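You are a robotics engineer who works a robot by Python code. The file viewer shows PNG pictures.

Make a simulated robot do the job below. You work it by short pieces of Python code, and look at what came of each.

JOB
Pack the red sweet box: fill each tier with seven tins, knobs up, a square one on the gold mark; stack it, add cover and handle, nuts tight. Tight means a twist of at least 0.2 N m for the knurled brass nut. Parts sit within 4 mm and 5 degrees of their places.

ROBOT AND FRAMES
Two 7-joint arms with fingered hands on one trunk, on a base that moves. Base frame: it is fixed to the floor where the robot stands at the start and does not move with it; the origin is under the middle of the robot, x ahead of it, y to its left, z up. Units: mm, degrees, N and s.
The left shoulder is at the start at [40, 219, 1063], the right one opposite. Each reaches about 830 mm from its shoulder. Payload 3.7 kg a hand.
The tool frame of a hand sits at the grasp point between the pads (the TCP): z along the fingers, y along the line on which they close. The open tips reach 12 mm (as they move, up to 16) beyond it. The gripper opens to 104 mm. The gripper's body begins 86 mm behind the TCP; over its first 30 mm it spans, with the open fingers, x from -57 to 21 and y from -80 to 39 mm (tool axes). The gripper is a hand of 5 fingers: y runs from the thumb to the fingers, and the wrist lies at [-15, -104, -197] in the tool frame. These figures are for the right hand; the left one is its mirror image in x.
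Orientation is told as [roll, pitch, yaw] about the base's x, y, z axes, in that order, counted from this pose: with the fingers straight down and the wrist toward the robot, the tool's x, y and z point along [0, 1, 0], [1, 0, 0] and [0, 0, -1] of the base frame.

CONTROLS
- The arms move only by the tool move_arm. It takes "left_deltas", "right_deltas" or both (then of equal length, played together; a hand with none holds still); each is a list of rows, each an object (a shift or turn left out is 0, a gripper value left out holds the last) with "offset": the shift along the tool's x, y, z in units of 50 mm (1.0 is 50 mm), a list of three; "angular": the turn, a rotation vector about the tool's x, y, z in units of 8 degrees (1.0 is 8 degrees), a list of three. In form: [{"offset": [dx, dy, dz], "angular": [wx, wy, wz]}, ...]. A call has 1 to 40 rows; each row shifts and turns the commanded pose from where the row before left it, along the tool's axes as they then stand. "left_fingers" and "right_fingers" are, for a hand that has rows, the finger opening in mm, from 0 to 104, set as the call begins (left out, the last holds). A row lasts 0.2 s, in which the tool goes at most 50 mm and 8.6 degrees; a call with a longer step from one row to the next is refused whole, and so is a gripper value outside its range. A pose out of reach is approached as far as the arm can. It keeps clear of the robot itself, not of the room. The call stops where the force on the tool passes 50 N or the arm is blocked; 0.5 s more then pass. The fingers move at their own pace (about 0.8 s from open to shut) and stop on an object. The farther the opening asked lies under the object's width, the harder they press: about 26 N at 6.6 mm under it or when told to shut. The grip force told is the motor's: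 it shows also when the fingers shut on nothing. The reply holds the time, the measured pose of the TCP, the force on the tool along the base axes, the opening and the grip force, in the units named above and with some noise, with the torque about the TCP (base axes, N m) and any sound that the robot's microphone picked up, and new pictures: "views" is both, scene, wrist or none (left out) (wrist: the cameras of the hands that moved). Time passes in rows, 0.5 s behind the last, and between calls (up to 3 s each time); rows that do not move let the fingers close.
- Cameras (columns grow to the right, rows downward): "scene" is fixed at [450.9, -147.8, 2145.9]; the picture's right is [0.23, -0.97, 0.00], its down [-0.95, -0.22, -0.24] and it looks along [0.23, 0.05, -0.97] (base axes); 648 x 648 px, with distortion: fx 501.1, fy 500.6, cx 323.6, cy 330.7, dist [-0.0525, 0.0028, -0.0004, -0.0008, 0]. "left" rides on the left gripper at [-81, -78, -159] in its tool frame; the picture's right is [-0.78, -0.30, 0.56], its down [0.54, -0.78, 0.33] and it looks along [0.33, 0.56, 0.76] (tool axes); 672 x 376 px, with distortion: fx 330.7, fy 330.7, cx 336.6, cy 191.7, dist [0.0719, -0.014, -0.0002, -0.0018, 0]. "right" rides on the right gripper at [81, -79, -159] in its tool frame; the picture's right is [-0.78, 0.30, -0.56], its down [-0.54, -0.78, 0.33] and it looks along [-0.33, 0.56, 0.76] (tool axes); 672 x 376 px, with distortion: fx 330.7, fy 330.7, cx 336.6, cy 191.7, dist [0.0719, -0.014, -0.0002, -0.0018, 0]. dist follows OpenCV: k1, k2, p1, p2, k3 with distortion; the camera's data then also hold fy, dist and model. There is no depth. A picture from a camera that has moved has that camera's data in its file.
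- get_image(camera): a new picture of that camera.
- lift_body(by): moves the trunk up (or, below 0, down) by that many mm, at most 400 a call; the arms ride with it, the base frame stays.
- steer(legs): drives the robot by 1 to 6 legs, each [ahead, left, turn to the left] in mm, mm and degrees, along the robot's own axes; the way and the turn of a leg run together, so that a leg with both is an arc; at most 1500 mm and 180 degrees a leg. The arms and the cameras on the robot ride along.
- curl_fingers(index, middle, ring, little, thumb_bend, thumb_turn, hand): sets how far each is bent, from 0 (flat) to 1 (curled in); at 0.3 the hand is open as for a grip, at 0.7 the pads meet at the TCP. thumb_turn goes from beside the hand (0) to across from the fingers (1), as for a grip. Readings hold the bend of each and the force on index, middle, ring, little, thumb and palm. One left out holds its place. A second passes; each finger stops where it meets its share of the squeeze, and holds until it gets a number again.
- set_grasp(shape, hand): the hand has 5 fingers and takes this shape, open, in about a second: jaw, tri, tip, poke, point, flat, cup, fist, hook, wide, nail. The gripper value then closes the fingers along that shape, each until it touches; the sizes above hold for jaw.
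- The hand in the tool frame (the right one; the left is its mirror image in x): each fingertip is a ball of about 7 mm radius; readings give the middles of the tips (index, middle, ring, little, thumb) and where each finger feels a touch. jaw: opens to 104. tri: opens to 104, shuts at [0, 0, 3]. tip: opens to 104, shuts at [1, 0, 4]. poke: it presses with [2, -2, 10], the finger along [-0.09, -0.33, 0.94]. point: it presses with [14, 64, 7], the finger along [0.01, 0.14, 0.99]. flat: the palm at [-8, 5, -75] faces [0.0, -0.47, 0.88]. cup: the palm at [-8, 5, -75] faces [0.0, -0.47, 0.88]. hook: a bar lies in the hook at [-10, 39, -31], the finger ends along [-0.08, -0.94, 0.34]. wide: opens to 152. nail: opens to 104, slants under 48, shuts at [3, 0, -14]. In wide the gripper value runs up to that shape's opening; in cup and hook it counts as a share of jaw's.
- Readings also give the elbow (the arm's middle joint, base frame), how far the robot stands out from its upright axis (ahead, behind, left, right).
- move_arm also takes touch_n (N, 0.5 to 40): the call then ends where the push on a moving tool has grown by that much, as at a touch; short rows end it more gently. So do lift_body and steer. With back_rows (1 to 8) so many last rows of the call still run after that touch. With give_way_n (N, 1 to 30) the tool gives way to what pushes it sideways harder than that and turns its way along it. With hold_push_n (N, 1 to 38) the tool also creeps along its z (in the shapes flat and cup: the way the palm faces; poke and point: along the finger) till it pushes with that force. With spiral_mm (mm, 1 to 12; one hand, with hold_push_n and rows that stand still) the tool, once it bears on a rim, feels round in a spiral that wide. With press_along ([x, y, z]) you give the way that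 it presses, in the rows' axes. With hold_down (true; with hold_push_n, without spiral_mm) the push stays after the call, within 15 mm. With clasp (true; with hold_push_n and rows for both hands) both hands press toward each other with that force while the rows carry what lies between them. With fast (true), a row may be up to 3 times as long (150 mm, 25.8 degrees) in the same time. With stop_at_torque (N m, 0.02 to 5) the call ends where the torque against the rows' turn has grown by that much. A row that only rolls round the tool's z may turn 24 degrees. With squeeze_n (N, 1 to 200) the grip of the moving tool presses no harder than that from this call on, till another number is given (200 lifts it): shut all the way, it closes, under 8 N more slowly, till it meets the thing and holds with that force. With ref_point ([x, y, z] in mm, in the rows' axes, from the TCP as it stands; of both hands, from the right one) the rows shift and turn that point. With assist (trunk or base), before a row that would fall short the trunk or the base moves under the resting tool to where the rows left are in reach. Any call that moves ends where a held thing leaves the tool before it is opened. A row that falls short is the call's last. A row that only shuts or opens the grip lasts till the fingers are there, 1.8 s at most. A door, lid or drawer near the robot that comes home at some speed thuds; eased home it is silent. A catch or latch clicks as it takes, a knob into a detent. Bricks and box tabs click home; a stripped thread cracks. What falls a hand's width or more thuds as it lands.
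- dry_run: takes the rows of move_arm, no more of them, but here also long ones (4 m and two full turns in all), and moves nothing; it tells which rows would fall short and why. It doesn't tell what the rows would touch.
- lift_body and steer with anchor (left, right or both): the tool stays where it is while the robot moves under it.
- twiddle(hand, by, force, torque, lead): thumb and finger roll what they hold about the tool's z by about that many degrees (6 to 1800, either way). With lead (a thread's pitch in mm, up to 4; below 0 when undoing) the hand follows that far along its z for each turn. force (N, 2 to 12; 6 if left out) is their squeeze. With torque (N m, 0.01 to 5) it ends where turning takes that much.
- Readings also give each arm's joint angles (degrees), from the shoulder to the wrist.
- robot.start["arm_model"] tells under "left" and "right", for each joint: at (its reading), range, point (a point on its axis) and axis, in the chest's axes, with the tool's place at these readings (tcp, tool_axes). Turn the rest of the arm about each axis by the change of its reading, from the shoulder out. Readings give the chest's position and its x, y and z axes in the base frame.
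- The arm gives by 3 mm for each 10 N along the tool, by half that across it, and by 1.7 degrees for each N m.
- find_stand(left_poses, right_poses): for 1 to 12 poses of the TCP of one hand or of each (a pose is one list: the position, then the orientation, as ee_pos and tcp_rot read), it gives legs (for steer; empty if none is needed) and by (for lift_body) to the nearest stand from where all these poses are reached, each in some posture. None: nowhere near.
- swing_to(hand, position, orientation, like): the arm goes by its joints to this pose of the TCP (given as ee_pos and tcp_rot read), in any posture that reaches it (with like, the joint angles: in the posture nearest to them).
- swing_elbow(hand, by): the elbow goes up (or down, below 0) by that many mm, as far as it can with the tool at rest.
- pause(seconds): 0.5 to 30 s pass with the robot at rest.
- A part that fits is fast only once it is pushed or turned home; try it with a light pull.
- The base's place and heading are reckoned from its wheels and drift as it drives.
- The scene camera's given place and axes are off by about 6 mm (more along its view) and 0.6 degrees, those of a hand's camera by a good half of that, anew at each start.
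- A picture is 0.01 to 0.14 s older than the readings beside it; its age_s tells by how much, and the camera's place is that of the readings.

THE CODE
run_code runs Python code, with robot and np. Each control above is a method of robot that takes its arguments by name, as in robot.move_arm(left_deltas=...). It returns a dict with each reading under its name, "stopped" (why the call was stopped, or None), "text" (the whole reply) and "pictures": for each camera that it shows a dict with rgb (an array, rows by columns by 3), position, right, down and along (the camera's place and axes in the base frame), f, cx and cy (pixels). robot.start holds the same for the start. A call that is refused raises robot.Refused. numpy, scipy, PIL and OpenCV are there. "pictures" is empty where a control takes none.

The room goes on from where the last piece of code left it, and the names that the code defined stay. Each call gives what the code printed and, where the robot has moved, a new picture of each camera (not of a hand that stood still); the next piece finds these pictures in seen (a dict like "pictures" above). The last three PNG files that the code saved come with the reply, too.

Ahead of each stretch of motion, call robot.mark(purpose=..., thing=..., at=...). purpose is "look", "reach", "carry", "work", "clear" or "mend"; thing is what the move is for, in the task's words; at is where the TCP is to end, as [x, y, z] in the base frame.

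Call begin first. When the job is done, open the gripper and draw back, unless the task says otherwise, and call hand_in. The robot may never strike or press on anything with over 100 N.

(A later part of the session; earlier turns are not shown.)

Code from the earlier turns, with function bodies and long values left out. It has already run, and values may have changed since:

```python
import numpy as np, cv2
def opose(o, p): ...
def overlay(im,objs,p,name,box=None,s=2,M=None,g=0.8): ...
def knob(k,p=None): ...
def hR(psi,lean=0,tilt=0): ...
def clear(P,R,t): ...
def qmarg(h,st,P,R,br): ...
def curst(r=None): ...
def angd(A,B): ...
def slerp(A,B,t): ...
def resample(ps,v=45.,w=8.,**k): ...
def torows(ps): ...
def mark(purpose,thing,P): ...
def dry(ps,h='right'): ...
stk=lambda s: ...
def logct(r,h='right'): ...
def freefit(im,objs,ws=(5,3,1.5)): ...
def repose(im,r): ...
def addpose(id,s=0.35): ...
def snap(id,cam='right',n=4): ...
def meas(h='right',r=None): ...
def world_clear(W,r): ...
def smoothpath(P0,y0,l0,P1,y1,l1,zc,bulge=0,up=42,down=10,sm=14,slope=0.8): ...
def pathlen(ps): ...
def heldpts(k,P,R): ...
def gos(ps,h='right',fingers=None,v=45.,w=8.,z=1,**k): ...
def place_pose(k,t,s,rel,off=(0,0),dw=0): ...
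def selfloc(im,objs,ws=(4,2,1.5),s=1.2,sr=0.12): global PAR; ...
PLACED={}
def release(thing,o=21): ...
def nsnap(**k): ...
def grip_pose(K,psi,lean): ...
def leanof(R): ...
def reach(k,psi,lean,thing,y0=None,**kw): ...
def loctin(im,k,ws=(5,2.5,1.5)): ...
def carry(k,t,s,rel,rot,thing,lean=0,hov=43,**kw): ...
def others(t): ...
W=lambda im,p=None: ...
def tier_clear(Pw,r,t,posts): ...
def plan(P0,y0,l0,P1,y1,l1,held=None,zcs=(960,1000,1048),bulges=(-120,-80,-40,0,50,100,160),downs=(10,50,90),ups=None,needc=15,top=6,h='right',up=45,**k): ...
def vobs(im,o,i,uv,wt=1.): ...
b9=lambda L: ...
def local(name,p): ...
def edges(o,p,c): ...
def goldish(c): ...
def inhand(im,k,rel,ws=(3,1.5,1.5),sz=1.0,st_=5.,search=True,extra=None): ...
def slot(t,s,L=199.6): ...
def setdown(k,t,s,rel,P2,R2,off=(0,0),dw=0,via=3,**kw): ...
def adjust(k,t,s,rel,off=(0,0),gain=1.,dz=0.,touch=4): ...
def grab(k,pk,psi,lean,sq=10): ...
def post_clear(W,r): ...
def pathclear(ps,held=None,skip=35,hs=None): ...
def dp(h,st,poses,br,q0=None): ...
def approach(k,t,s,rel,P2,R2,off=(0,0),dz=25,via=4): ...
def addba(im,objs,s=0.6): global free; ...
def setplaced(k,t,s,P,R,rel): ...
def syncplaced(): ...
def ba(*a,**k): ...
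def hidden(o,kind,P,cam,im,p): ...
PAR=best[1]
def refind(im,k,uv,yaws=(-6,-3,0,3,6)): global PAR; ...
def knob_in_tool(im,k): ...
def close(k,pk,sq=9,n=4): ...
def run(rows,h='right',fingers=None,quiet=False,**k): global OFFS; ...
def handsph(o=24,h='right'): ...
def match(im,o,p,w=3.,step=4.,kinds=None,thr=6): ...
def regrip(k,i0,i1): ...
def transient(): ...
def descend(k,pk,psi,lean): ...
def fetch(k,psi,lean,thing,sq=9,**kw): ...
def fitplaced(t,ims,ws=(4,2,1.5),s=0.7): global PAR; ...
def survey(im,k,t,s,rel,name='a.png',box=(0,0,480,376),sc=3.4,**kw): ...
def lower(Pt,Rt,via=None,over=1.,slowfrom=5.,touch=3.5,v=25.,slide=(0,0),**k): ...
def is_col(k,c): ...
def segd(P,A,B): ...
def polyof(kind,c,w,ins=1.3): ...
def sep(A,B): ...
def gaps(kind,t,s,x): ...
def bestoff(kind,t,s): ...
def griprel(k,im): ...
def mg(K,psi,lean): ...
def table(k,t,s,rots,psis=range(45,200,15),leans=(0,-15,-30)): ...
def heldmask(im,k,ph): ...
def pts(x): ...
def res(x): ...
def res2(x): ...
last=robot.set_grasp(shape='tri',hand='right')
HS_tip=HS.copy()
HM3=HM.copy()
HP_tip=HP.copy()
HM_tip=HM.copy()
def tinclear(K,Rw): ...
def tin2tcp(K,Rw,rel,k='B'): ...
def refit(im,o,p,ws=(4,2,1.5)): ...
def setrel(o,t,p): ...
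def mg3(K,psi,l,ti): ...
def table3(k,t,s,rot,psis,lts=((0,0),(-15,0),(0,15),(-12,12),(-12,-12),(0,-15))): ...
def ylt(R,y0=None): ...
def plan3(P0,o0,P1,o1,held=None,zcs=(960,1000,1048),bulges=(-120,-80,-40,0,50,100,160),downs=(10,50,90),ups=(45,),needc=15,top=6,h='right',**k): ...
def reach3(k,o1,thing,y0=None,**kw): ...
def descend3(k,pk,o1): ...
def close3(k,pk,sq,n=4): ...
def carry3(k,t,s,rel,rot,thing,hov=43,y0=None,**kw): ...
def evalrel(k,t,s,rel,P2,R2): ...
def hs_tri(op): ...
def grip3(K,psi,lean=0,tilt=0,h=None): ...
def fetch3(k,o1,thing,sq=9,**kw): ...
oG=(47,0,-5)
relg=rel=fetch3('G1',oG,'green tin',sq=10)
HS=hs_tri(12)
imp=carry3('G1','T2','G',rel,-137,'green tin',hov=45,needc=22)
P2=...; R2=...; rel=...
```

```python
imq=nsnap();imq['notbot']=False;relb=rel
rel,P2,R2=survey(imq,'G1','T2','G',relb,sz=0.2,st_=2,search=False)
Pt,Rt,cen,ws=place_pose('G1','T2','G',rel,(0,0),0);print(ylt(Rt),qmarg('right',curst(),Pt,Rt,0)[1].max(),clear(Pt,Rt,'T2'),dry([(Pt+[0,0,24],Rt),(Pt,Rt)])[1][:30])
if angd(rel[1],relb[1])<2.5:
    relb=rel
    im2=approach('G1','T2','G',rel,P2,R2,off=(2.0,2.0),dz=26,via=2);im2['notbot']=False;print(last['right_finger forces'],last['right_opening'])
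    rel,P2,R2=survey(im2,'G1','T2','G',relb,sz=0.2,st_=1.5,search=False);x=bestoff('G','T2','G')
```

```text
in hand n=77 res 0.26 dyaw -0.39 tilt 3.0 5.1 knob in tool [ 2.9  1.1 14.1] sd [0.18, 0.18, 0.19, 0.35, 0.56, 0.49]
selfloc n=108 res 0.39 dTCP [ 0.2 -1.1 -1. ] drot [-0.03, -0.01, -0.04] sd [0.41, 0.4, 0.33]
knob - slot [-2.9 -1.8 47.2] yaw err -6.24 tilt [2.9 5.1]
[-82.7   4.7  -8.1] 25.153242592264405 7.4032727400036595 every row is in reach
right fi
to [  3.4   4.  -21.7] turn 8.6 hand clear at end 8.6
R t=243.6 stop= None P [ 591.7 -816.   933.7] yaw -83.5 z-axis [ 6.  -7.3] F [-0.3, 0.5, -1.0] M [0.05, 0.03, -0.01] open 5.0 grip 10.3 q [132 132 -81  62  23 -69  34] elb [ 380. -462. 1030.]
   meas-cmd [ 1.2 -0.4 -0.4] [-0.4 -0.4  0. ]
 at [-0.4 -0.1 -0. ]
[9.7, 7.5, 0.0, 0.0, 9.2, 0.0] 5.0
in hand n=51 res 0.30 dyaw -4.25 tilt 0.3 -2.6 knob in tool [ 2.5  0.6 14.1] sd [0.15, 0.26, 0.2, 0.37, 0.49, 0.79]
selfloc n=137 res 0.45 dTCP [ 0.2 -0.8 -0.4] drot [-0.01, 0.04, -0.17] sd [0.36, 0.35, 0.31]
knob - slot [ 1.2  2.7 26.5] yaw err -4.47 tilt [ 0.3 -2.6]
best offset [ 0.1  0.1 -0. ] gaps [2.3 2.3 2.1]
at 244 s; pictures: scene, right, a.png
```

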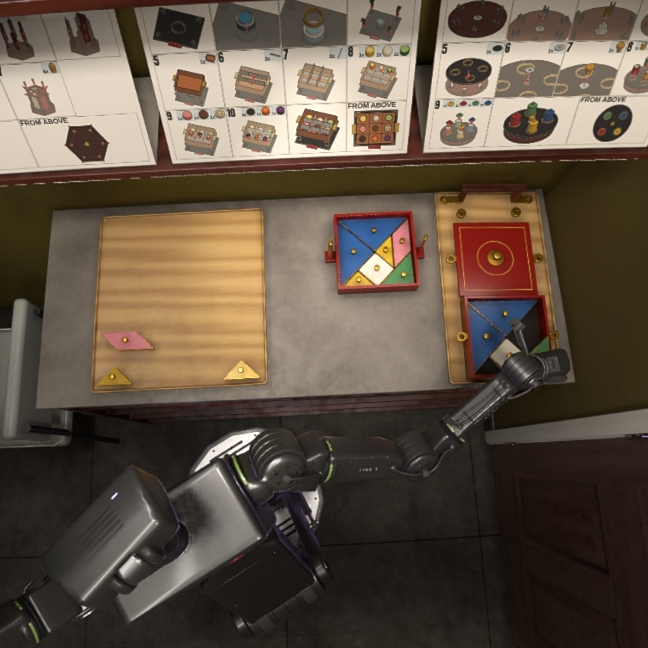

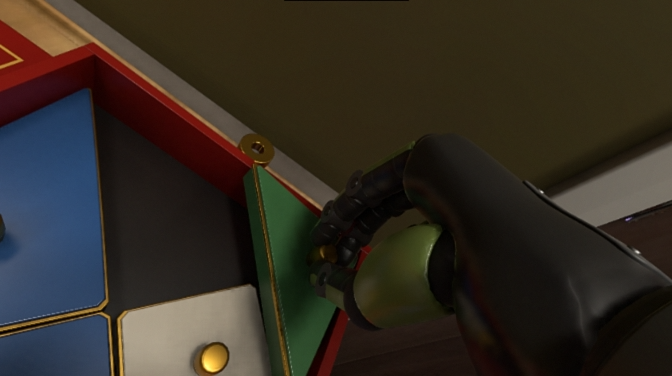

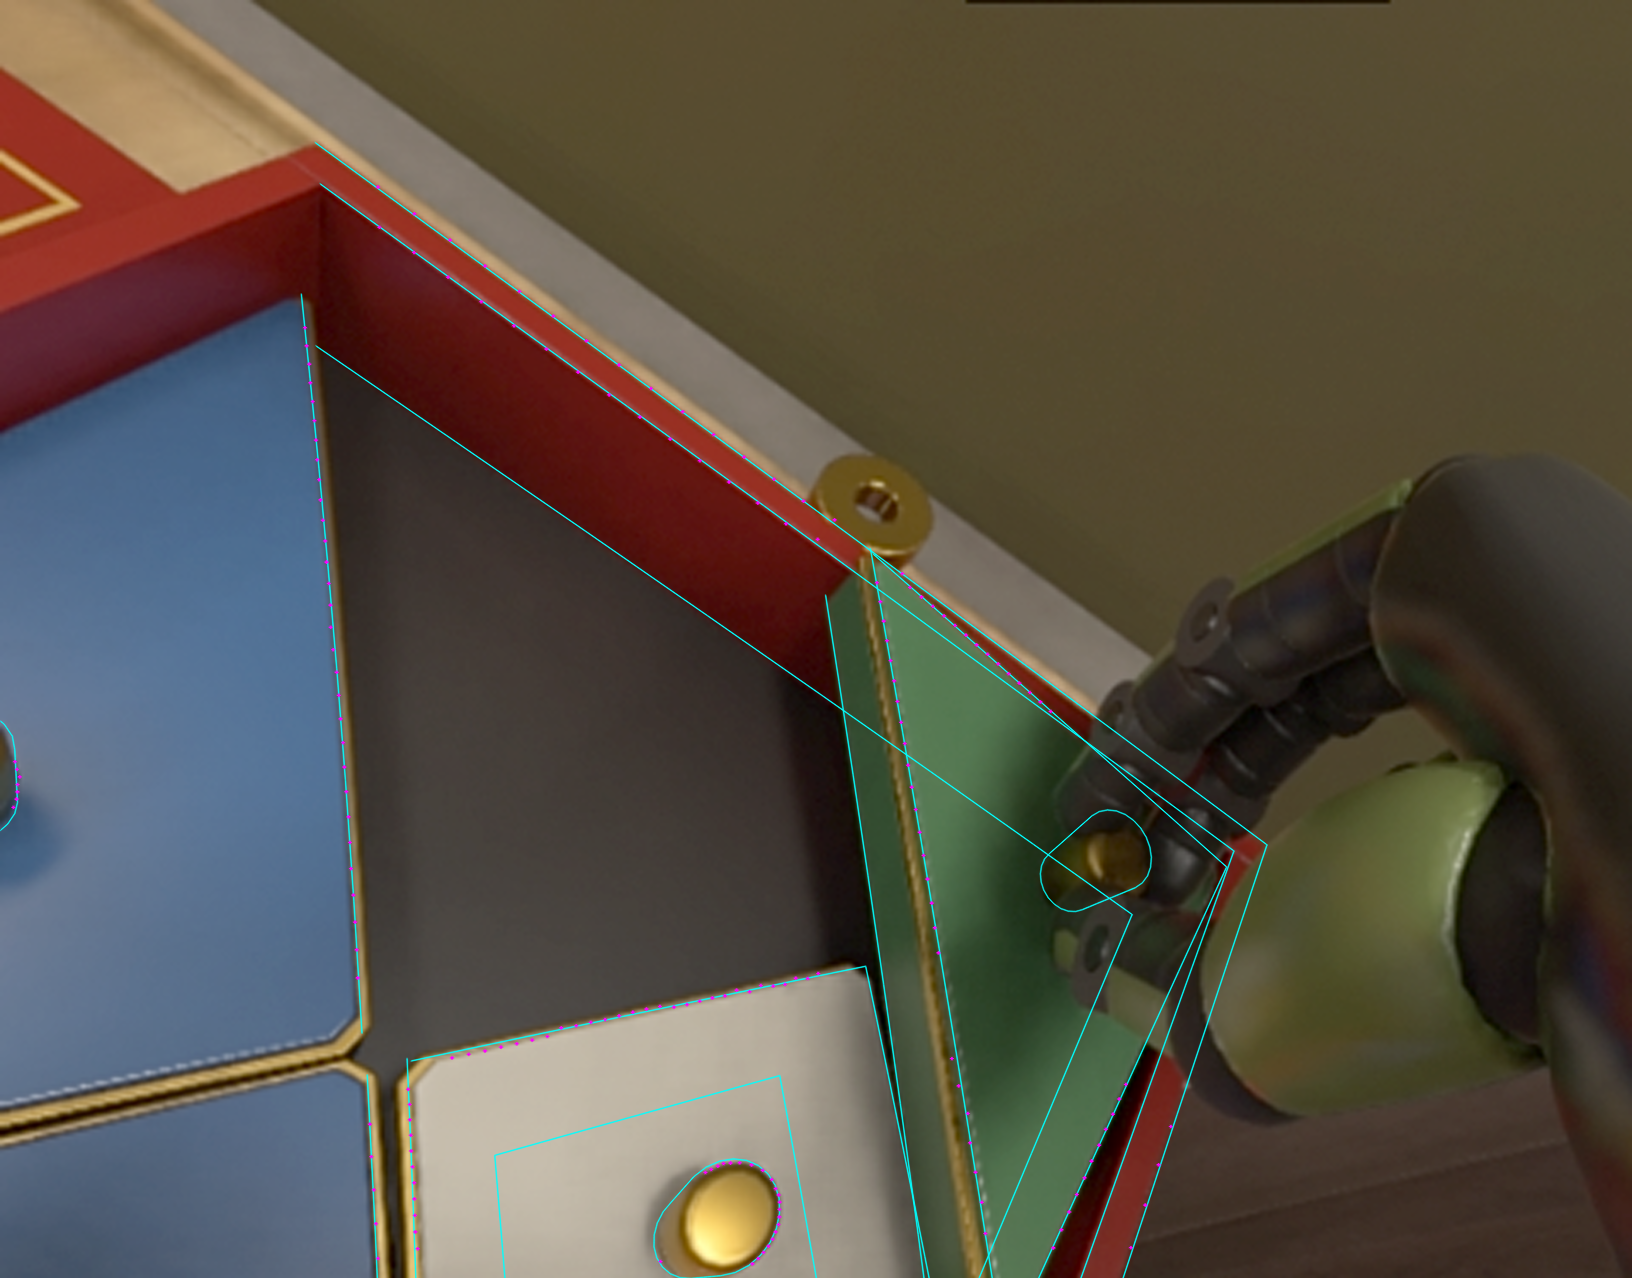

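```python
imq=nsnap();imq['notbot']=False;relb=rel
rel,P2,R2=survey(imq,'G1','T2','G',relb,sz=0.2,st_=1.5,search=False);relb=rel
Pt,Rt,cen,ws=place_pose('G1','T2','G',rel,(0.2,0.2),0.5);P,R=meas();Pt=Pt+(P-P2)+[0,0,23];Rt=R@R2.T@Rt
print(Pt-P,angd(R,Rt),ylt(Rt))
ps=[(P+(Pt-P)*f,slerp(R,Rt,g)) for f,g in((0,0),(.2,.35),(.6,.75),(1,1))]
run(torows(ps),touch_n=4);print(last['right_finger forces'],last['right_opening'],last.get('right_touch'))
im2=nsnap();im2['notbot']=False
rel,P2,R2=survey(im2,'G1','T2','G',relb,sz=0.2,st_=1.5,search=False)
```

```text
in hand n=51 res 0.23 dyaw 0.24 tilt 0.3 -3.4 knob in tool [ 2.5  0.4 14.2] sd [0.15, 0.26, 0.2, 0.38, 0.5, 0.8]
selfloc n=137 res 0.45 dTCP [ 0.2 -0.8 -0.4] drot [-0.01, 0.04, -0.17] sd [0.36, 0.35, 0.31]
knob - slot [ 1.2  2.8 26.4] yaw err -4.19 tilt [ 0.3 -3.3]
[-0.4 -2.8 -3.2] 5.795288498540759 [-78.    1.7  -7.9]
R t=244.7 stop= None P [ 590.1 -818.3  929.7] yaw -78.3 z-axis [ 3.1 -7.1] F [-0.9, 0.4, -1.2] M [-0.02, -0.02, 0.0] open 3.4 grip 10.0 q [131 132 -81  60  26 -67  28] elb [ 380. -463. 1038.]
   meas-cmd [-0.   0.2 -1.1] [-0.1 -0.2  0. ]
[8.3, 6.1, 0.1, 0.1, 8.7, 0.1] 3.4 [[5.8, 7.3, 3.8], [-4.9, 5.4, 4.5], None, None, [0.9, -4.9, 2.3]]
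in hand n=44 res 0.32 dyaw -0.97 tilt -1.3 -1.3 knob in tool [ 3.1  1.  14.2] sd [0.23, 0.28, 0.2, 0.43, 0.65, 0.94]
selfloc n=164 res 0.38 dTCP [ 1.5 -1.3 -0.3] drot [-0.06, -0.05, -0.11] sd [0.34, 0.32, 0.32]
knob - slot [ 0.8 -0.1 22.3] yaw err -0.42 tilt [-1.3 -1.4]
at 245 s; pictures: scene, right, a.png
```

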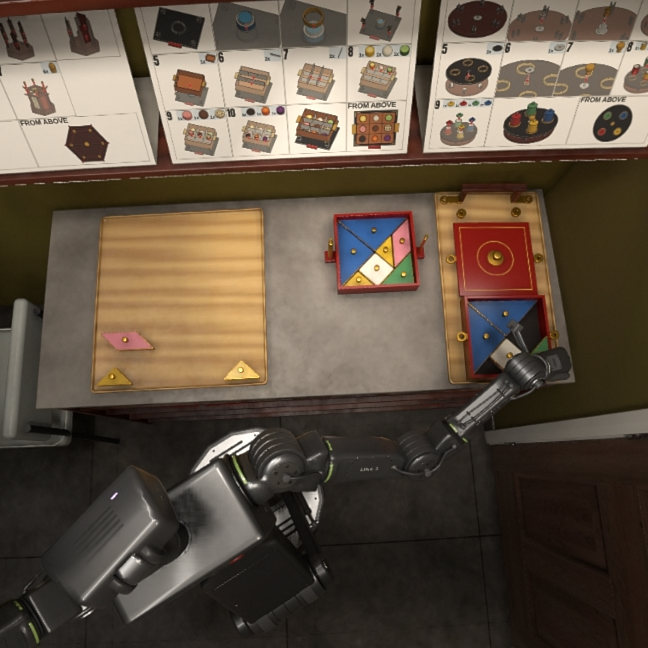

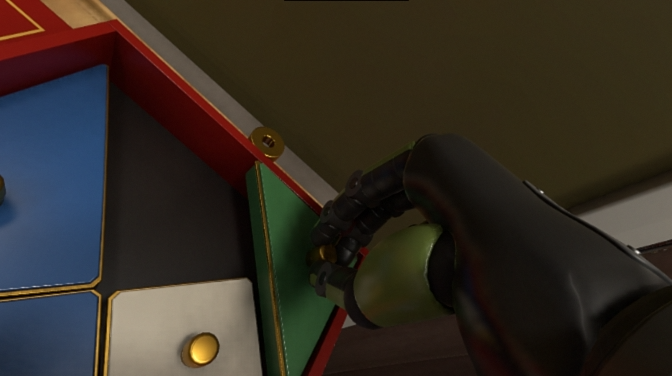

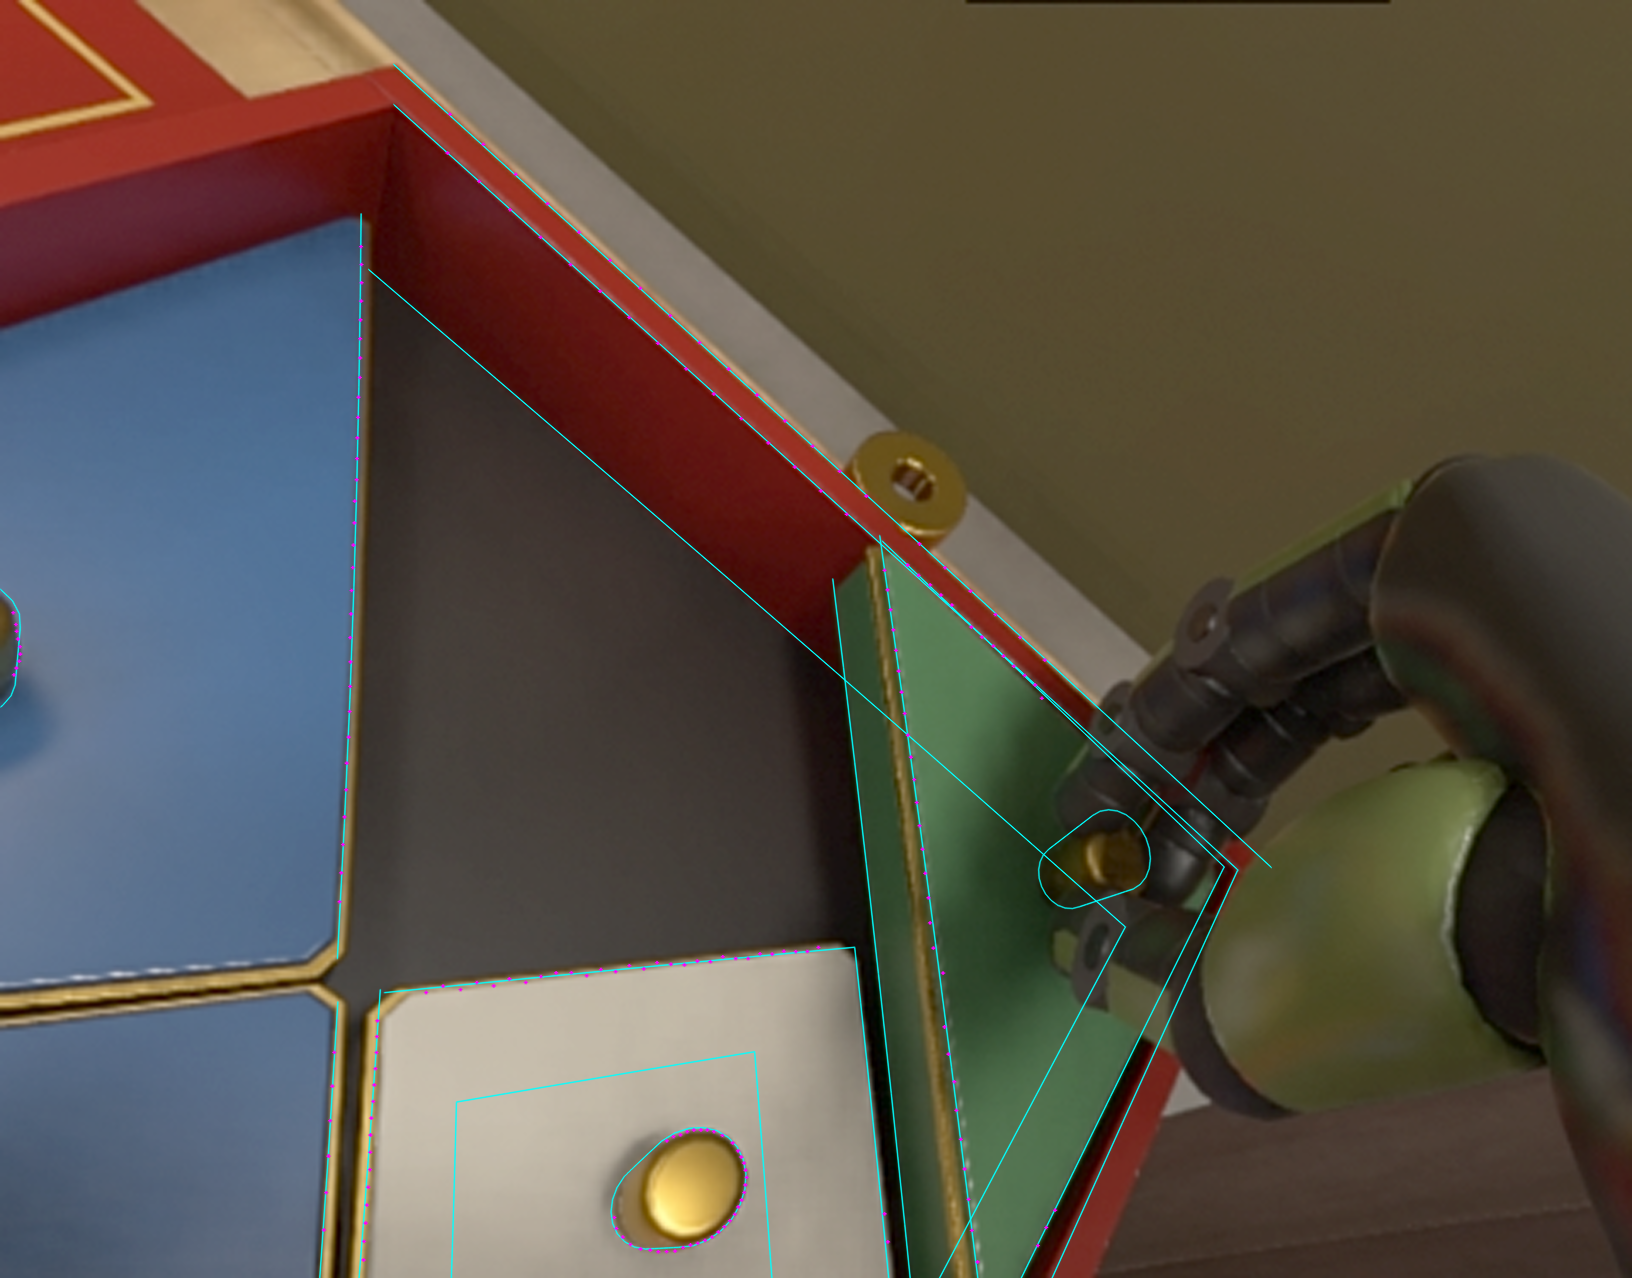

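```python
relb=rel
im3=setdown('G1','T2','G',rel,P2,R2,off=(0.1,0.2),dw=0.3,via=1,v=9);im3['notbot']=True
rel,P2,R2=survey(im3,'G1','T2','G',relb,sz=0.2,st_=1.,search=False)
```

```text
to [ -0.4  -0.1 -22.2] turn 2.0 hand clear 7.6
R t=247.4 stop= stopped in row 9 (right hand): the force on the tool changed by as much as was asked; the commanded pose now lies on the row's line, as far along as the tool got P [ 590.3 -819.6  910.3] yaw -77.4 z-axis [ 2.  -5.9] F [0.7, 0.0, -0.2] M [-0.01, 0.03, -0.04] open 2.6 grip 9.9 q [132 132 -83  57  27 -65  27] elb [ 383. -463. 1036.]
   meas-cmd [0. 0. 0.] [0. 0. 0.]
 at [ 0.6 -1.2  2.8] [7.6, 4.9, 0.0, 0.0, 8.6, 0.1]
in hand n=36 res 0.12 dyaw -0.31 tilt 0.2 -0.1 knob in tool [ 2.2 -1.2 14. ] sd [0.41, 0.42, 0.2, 0.53, 0.91, 0.88]
selfloc n=154 res 0.37 dTCP [ 1.1  0.1 -1.1] drot [0.02, -0.03, -0.18] sd [0.3, 0.29, 0.31]
knob - slot [-0.8  2.3  2. ] yaw err -0.01 tilt [ 0.2 -0.1]
at 247 s; pictures: scene, right, a.png
```

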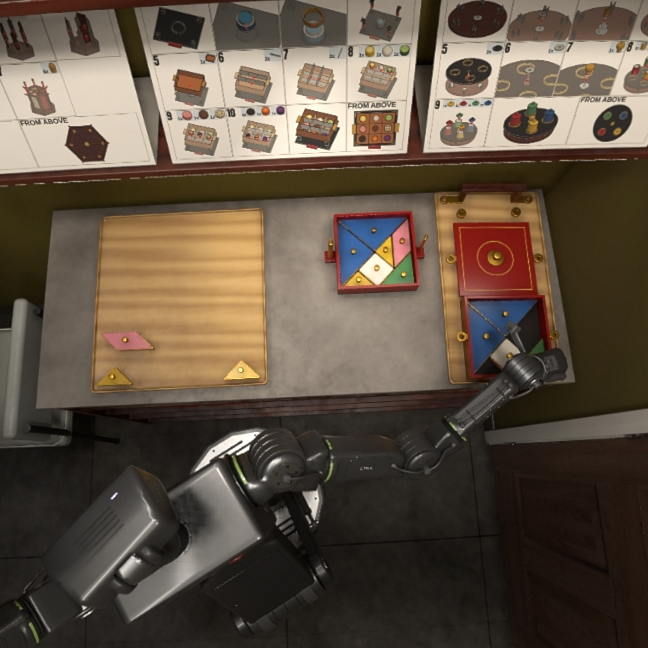

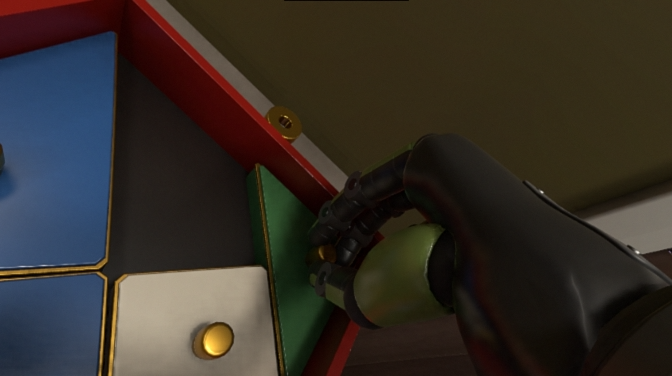

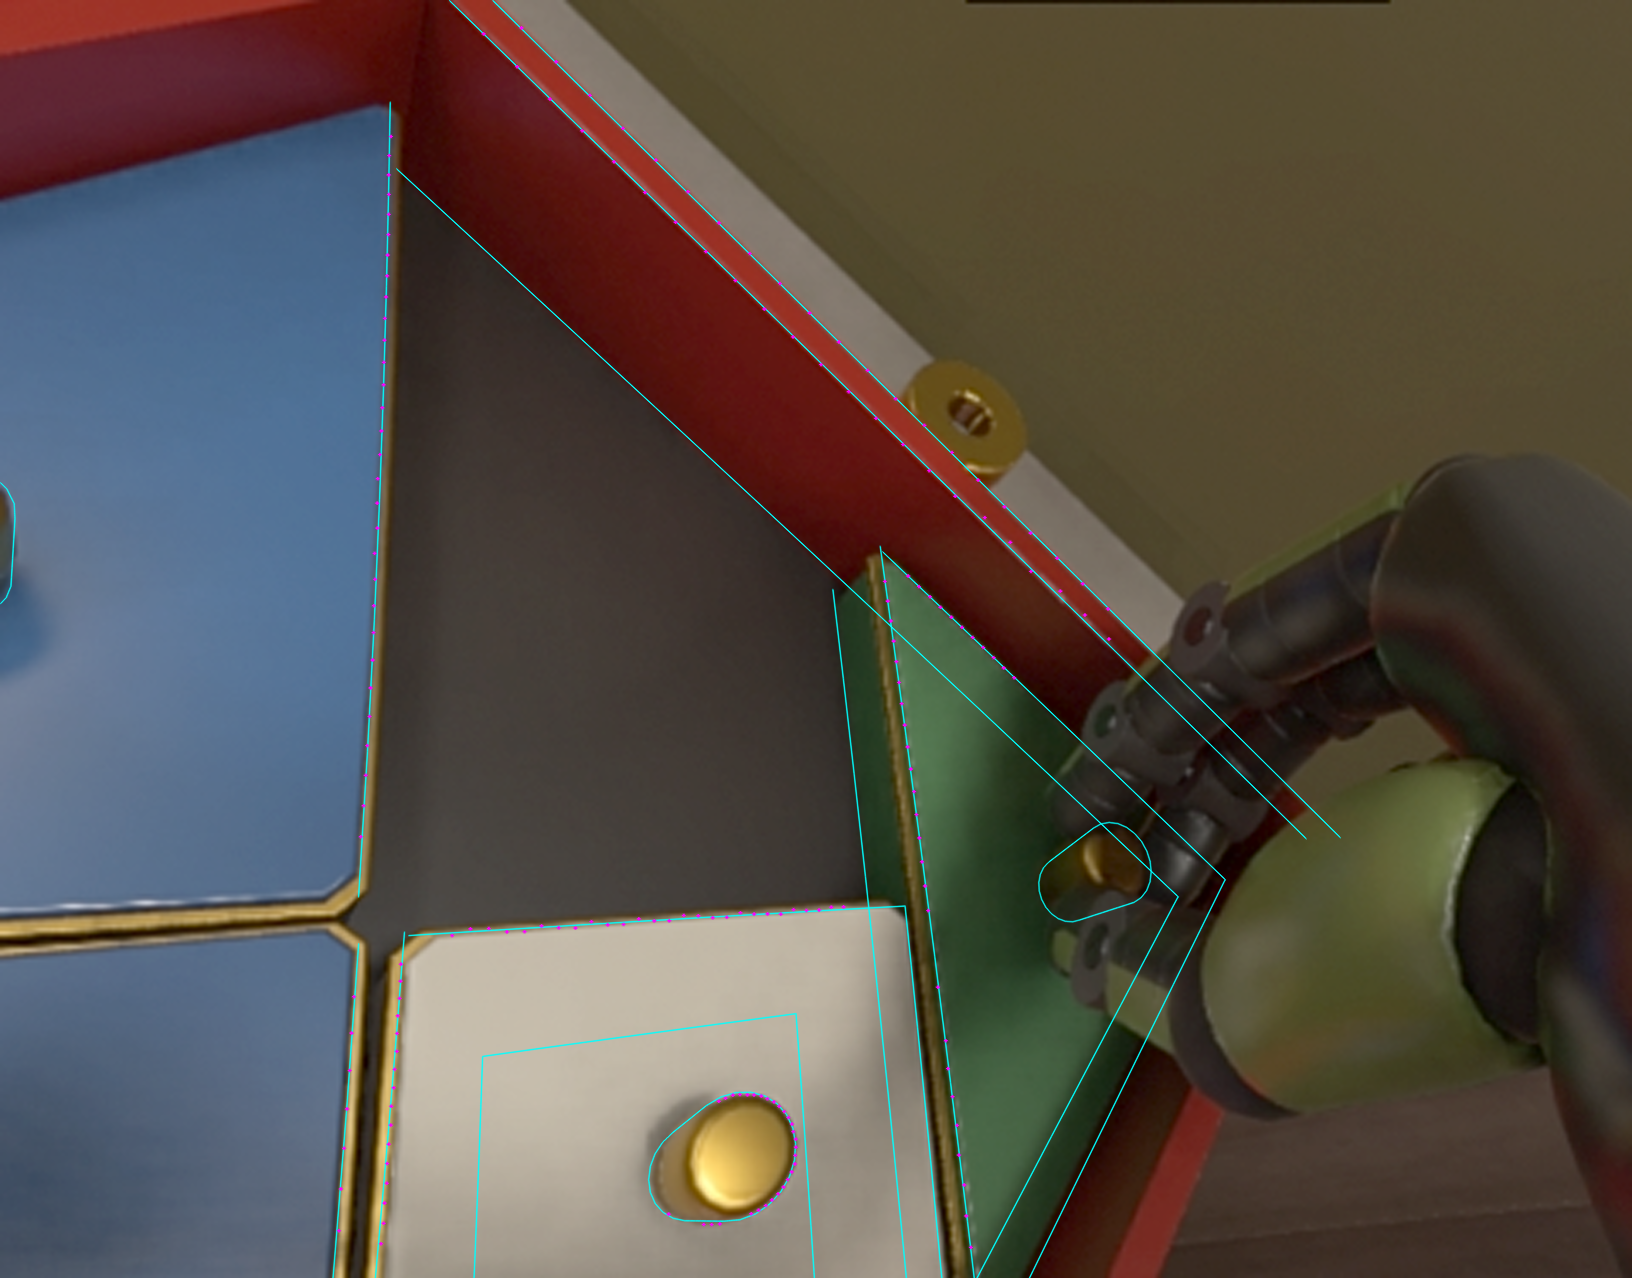

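```python
setplaced('G1','T2','G',P2,R2,rel);release('green tin',17);print(last['right_finger forces'],last['right_fingertips'])
im=nsnap();im['mask']=HM3;im['notbot']=True;im['kinds']=('rimo_n','rimo_f','rimi_n','rimi_f')
selfloc(im,['T2','W2_p','B3_p','B1_p'],s=1.0);p=dict(selfloc.p);Ms=selfloc.M;im.pop('kinds')
p,Ma=refit(im,'G1_p',p);setrel('G1_p','T2',p)
def report(t):
    for (tt,s),o in PLACED.items():
        if tt!=t: continue
        R_,c_=opose(o,PAR);Ks,ws=slot(t,s);per={'W':90,'P':180}.get(s,360);e=c_+R_@[PAR['ko'+o[0]],0,0]-Ks
        print(t,s,o,e[:2],'%.1f'%((PAR[o+'.w']-ws+per/2)%per-per/2))
report('T2');overlay(im,['T2']+others('T2'),p,'a.png',(0,0,480,376),3.4,Ms+Ma,g=0.55)
```

```text
meas-cmd [0.2 1.9 0.1] [-0.1 -0.1  0.1]
open 18.3 [-1.1, 2.2, 1.4]
[0.0, 2.9, 0.1, 0.1, 0.1, 0.0] [[8.5, 15.7, 4.0], [-8.6, 15.1, 3.5], [-25.0, -7.2, -56.5], [-36.2, -7.9, -63.1], [-0.3, -16.7, 2.8]]
selfloc n=192 res 0.33 dTCP [ 0.9 -1.  -0.5] drot [-0.06, -0.09, -0.25] sd [0.29, 0.28, 0.27]
G1_p 38 0.13 [(598.2, 0.18), (-816.4, 0.16), (-136.3, 0.13)] was [598.1, -815.3, -136.3]
T2 Bfar B3_p [ 0.5 -0.7] 0.2
T2 W W2_p [ 0.2 -0.1] -0.9
T2 Bleft B1_p [-0.3 -0.7] 0.2
T2 G G1_p [-0.6  1.2] -0.0
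at 249 s; pictures: scene, right, a.png
```

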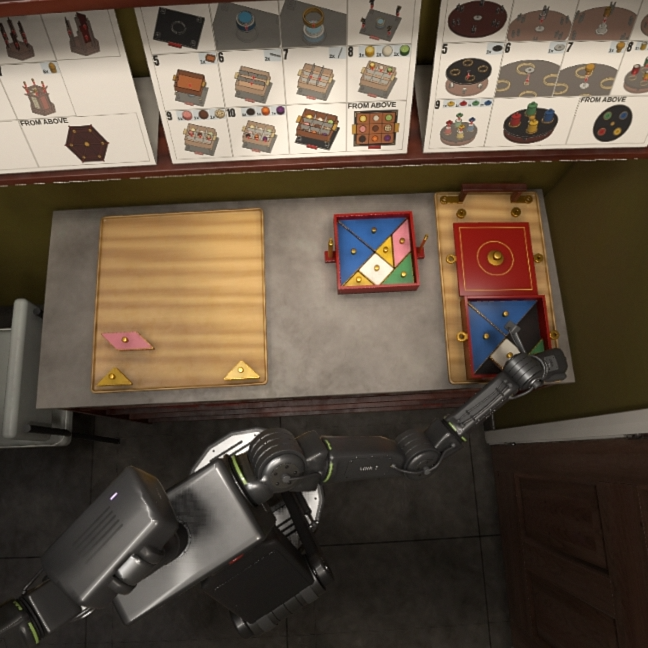

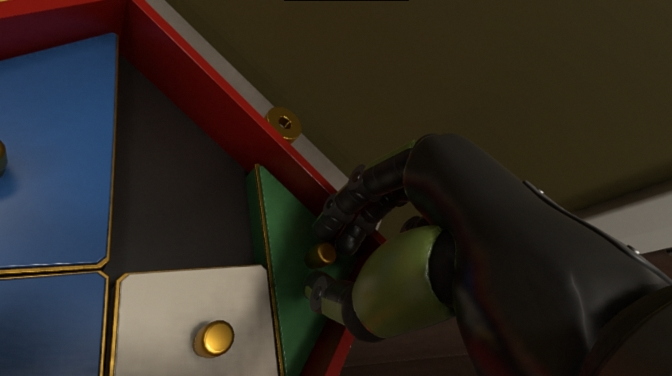

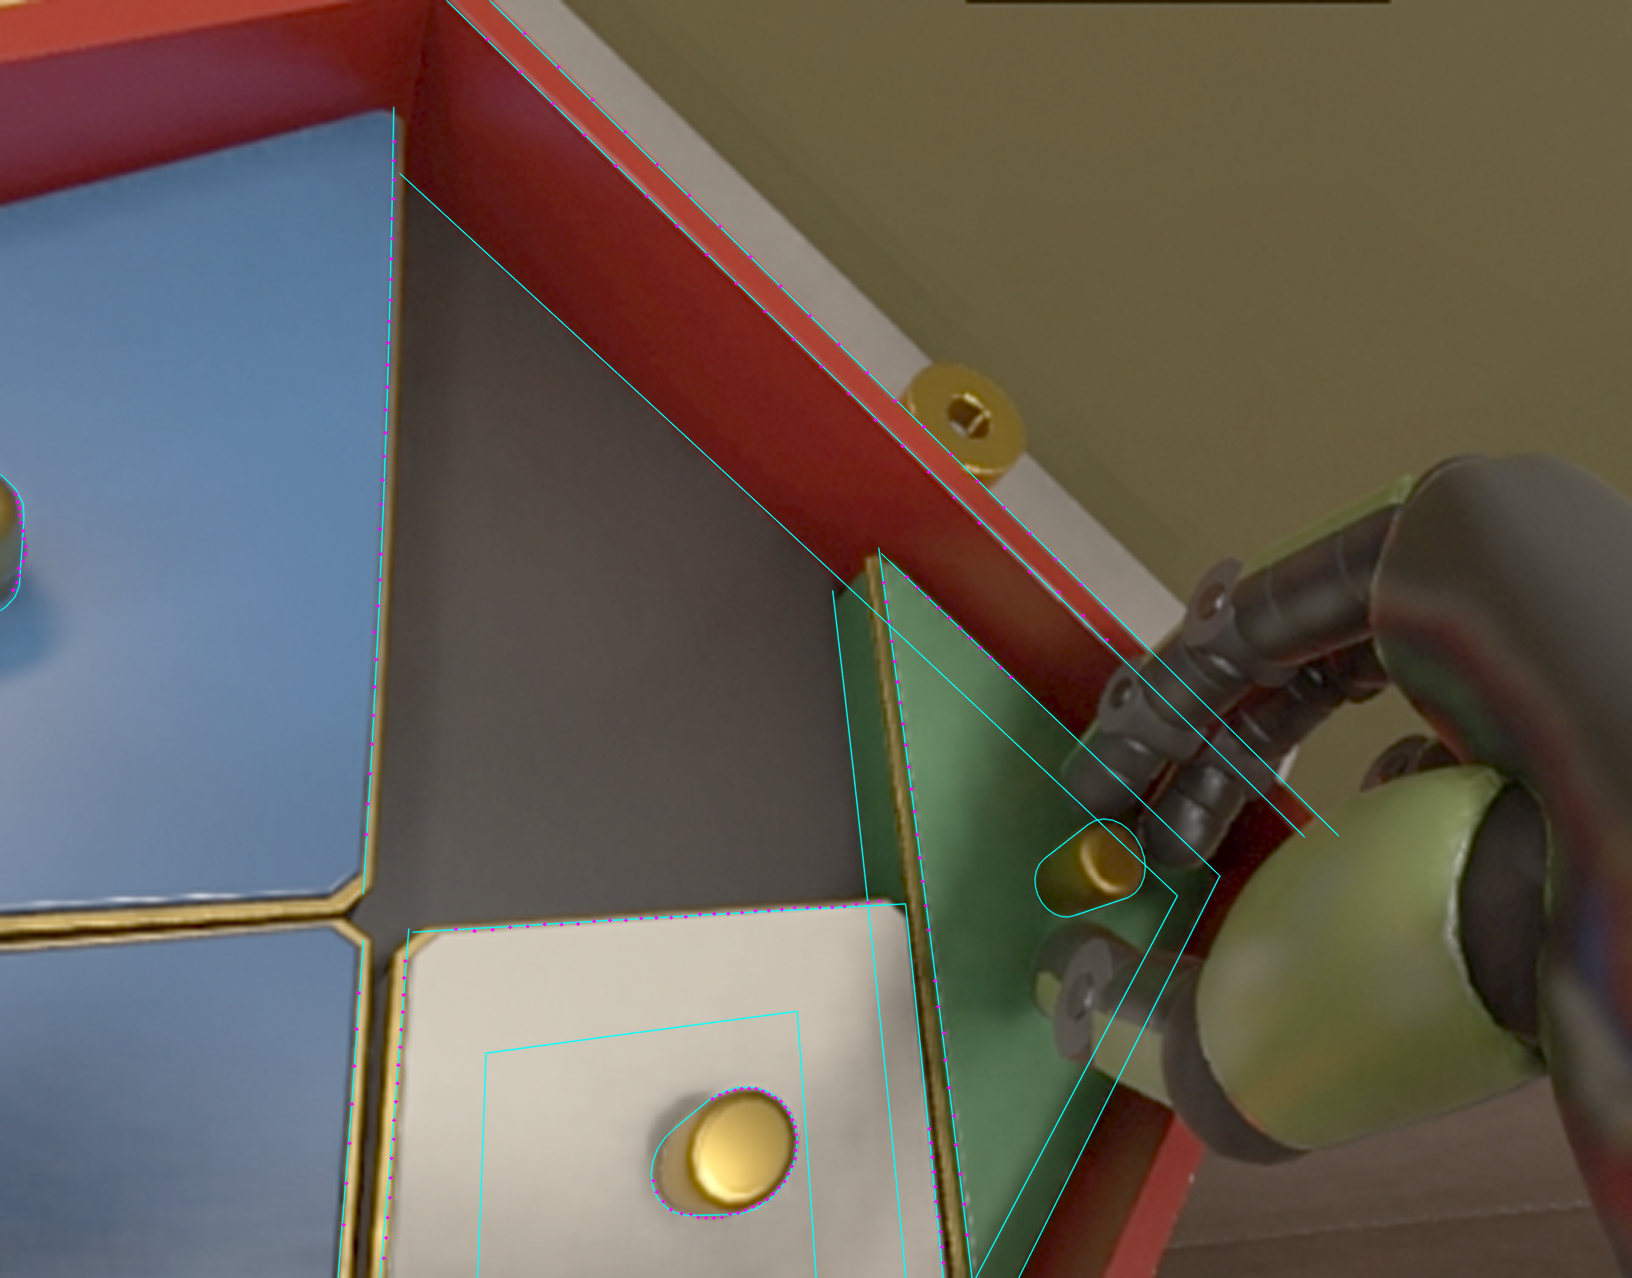

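```python
HS=HS_tip;st=curst()
table('P1','T2','P',(-92,),range(2,120,12),leans=(-15,-22,-30,-36))
table('P1','T2','P',(-272,),range(170,260,15),leans=(0,-15,-30))
```

```text
P1 P rot -92 psi 2 -> -90   22/ -63/ -5 |   18/ -76/ -5 |   12/ -92/ -5 |    8/-104/ -5
P1 P rot -92 psi 14 -> -78   26/ -47/ -3 |   21/ -55/ -3 |   16/ -66/ -3 |   12/ -75/ -3
P1 P rot -92 psi 26 -> -66   30/ -35/ -1 |   26/ -38/ -0 |   21/ -43/  0 |   17/ -47/  1
P1 P rot -92 psi 38 -> -54   36/ -28/  2 |   30/ -25/  3 |   26/ -24/  4 |   22/ -24/  4
P1 P rot -92 psi 50 -> -42   41/ -27/  6 |   36/  -2/  7 |   30/   5/  6 |   27/  10/  6
P1 P rot -92 psi 62 -> -30   41/ -31/ 10 |   41/  -1/ 10 |   36/  12/ 10 |   33/  21/ 10
P1 P rot -92 psi 74 -> -18   40/ -40/ 13 |   38/ -23/ 13 |   37/  12/ 13 |   36/  24/ 13
P1 P rot -92 psi 86 -> -6   41/ -55/ 16 |   38/ -34/ 17 |   35/   4/ 17 |   33/  19/ 17
P1 P rot -92 psi 98 -> 6   44/ -73/ 16 |   39/ -50/ 16 |   35/ -26/ 16 |   32/   6/ 16
P1 P rot -92 psi 110 -> 18   47/ -93/ 12 |   42/ -70/ 13 |   36/ -45/ 13 |   33/ -29/ 13
P1 P rot -272 psi 170 -> -102   18/ -46/ -4 |   35/ -82/ -5 |   43/-120/ -7
P1 P rot -272 psi 185 -> -87    0/ -35/ -4 |   25/ -59/ -4 |   33/ -86/ -5
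P1 P rot -272 psi 200 -> -72  -28/ -32/ -3 |   11/ -40/ -2 |   22/ -54/ -2
P1 P rot -272 psi 215 -> -57  -35/ -36/ -0 |  -22/ -29/  1 |   -1/ -28/  3
P1 P rot -272 psi 230 -> -42  -36/ -49/  4 |  -35/ -27/  6 |  -39/   5/  6
P1 P rot -272 psi 245 -> -27  -30/ -68/  9 |  -41/ -33/ 11 |  -56/  13/ 11
at 249 s; pictures: none, as the robot has not moved
```

```python
HS=hs_tri(18);P,R=meas();Pg,Rg=grip_pose(knob('P1'),76,-33)
ps=plan3(P,ylt(R),Pg+[0,0,36],(76,-33,0),None,needc=22,ups=(32,))
if ps is not None:
    mark('reach','pink tin',Pg);gos(ps[1:]);print(' err',meas()[0]-ps[-1][0])
    last=robot.set_grasp(shape='tip',hand='right');HS=HS_tip;HP=HP_tip;HM=HM_tip
    imh=nsnap();pk=loctin(imh,'P1')
```

```text
plan z,bulge,up,down,clear,margin,len (960, 160, 32, 10, 35, 15, 1169) 26 ok
R t=255.7 stop= None P [695.4 241.7 932.5] yaw 75.7 z-axis [30.1 -7.7] F [0.7, 0.2, -0.1] M [-0.01, -0.01, -0.01] open 18.2 grip 0.0 q [ 103   17 -114  109   43  -66   53] elb [ 685.  -86. 1223.]
   meas-cmd [-1.1  2.4 -4.1] [-0.1  0.1 -0.1]
 err [ 0.8  0.2 -3. ]
tin P1 n=139 res 0.18 moved [-0.6  1.2  0. ] yaw 0.62 [0.11, 0.15, 0.13]
at 257 s; pictures: scene, right, left, a.png
```

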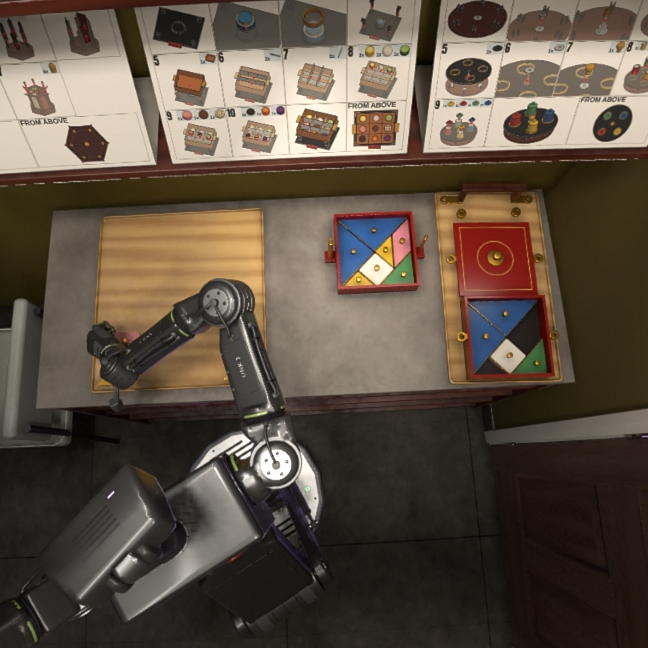

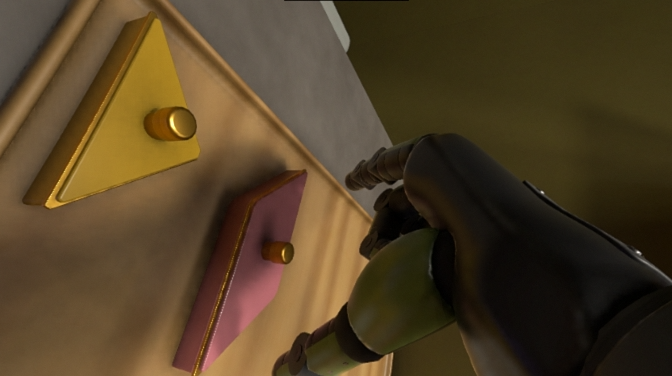

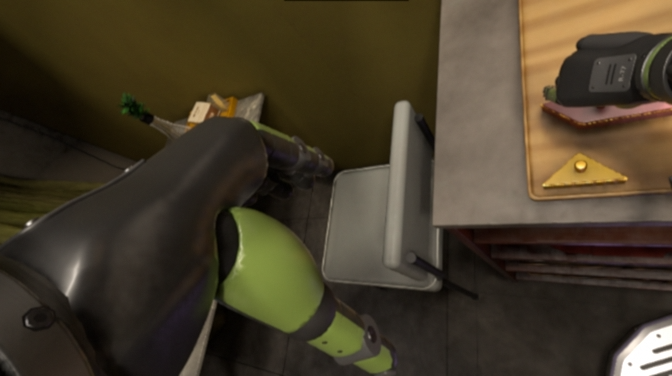

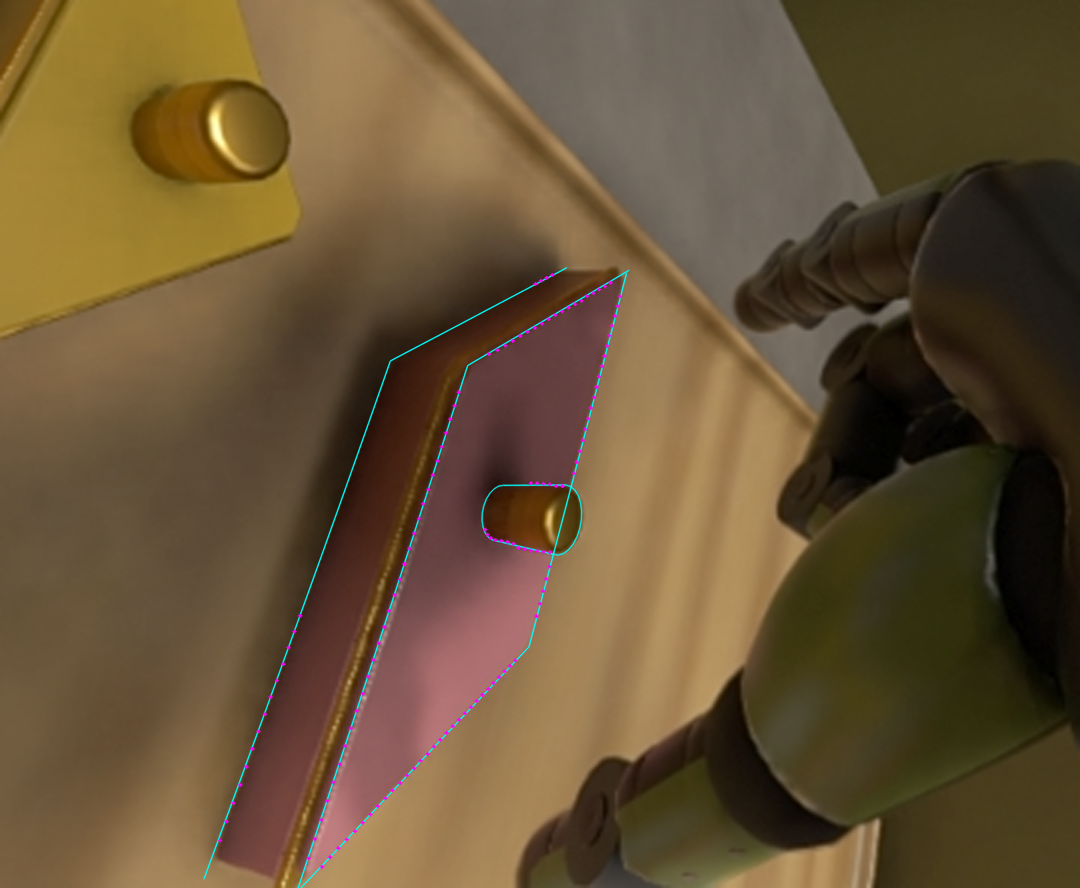

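```python
for f in 'abw': PAR['P1.'+f]=pk['P1.'+f]
Pg,Rg=grip_pose(knob('P1'),76,-33);P,R=meas()
ps=resample([(P,R),(Pg+[0,0,16],Rg),(Pg,Rg)],12,3,e0=.4,e1=.2,acc=.4)
run(torows(ps),fingers=25,quiet=True);print('at knob err',meas()[0]-Pg,last['right_force'],last['right_finger forces'])
im=nsnap();im['notbot']=False;v,pk=knob_in_tool(im,'P1')
P,R=meas();print('to go',grip_pose(knob('P1',pk),76,-33)[0]-P)
```

```text
meas-cmd [-1.2  1.4 -4.3] [-0.4  0.4  0.1]
at knob err [-0.3 -0.9 -0.1] [1.0, 0.3, -0.5] [0.0, 0.0, 0.1, 0.0, 0.0, 0.0]
knob in tool [-0.3 -1.2  3.4] tips above lid 9.5 n 70 res 0.13 tips [-1.0, 16.5, 3.4] [-0.7, -21.5, 3.6]
to go [ 0.6 -0.1  0.1]
at 260 s; pictures: scene, right, a.png
```

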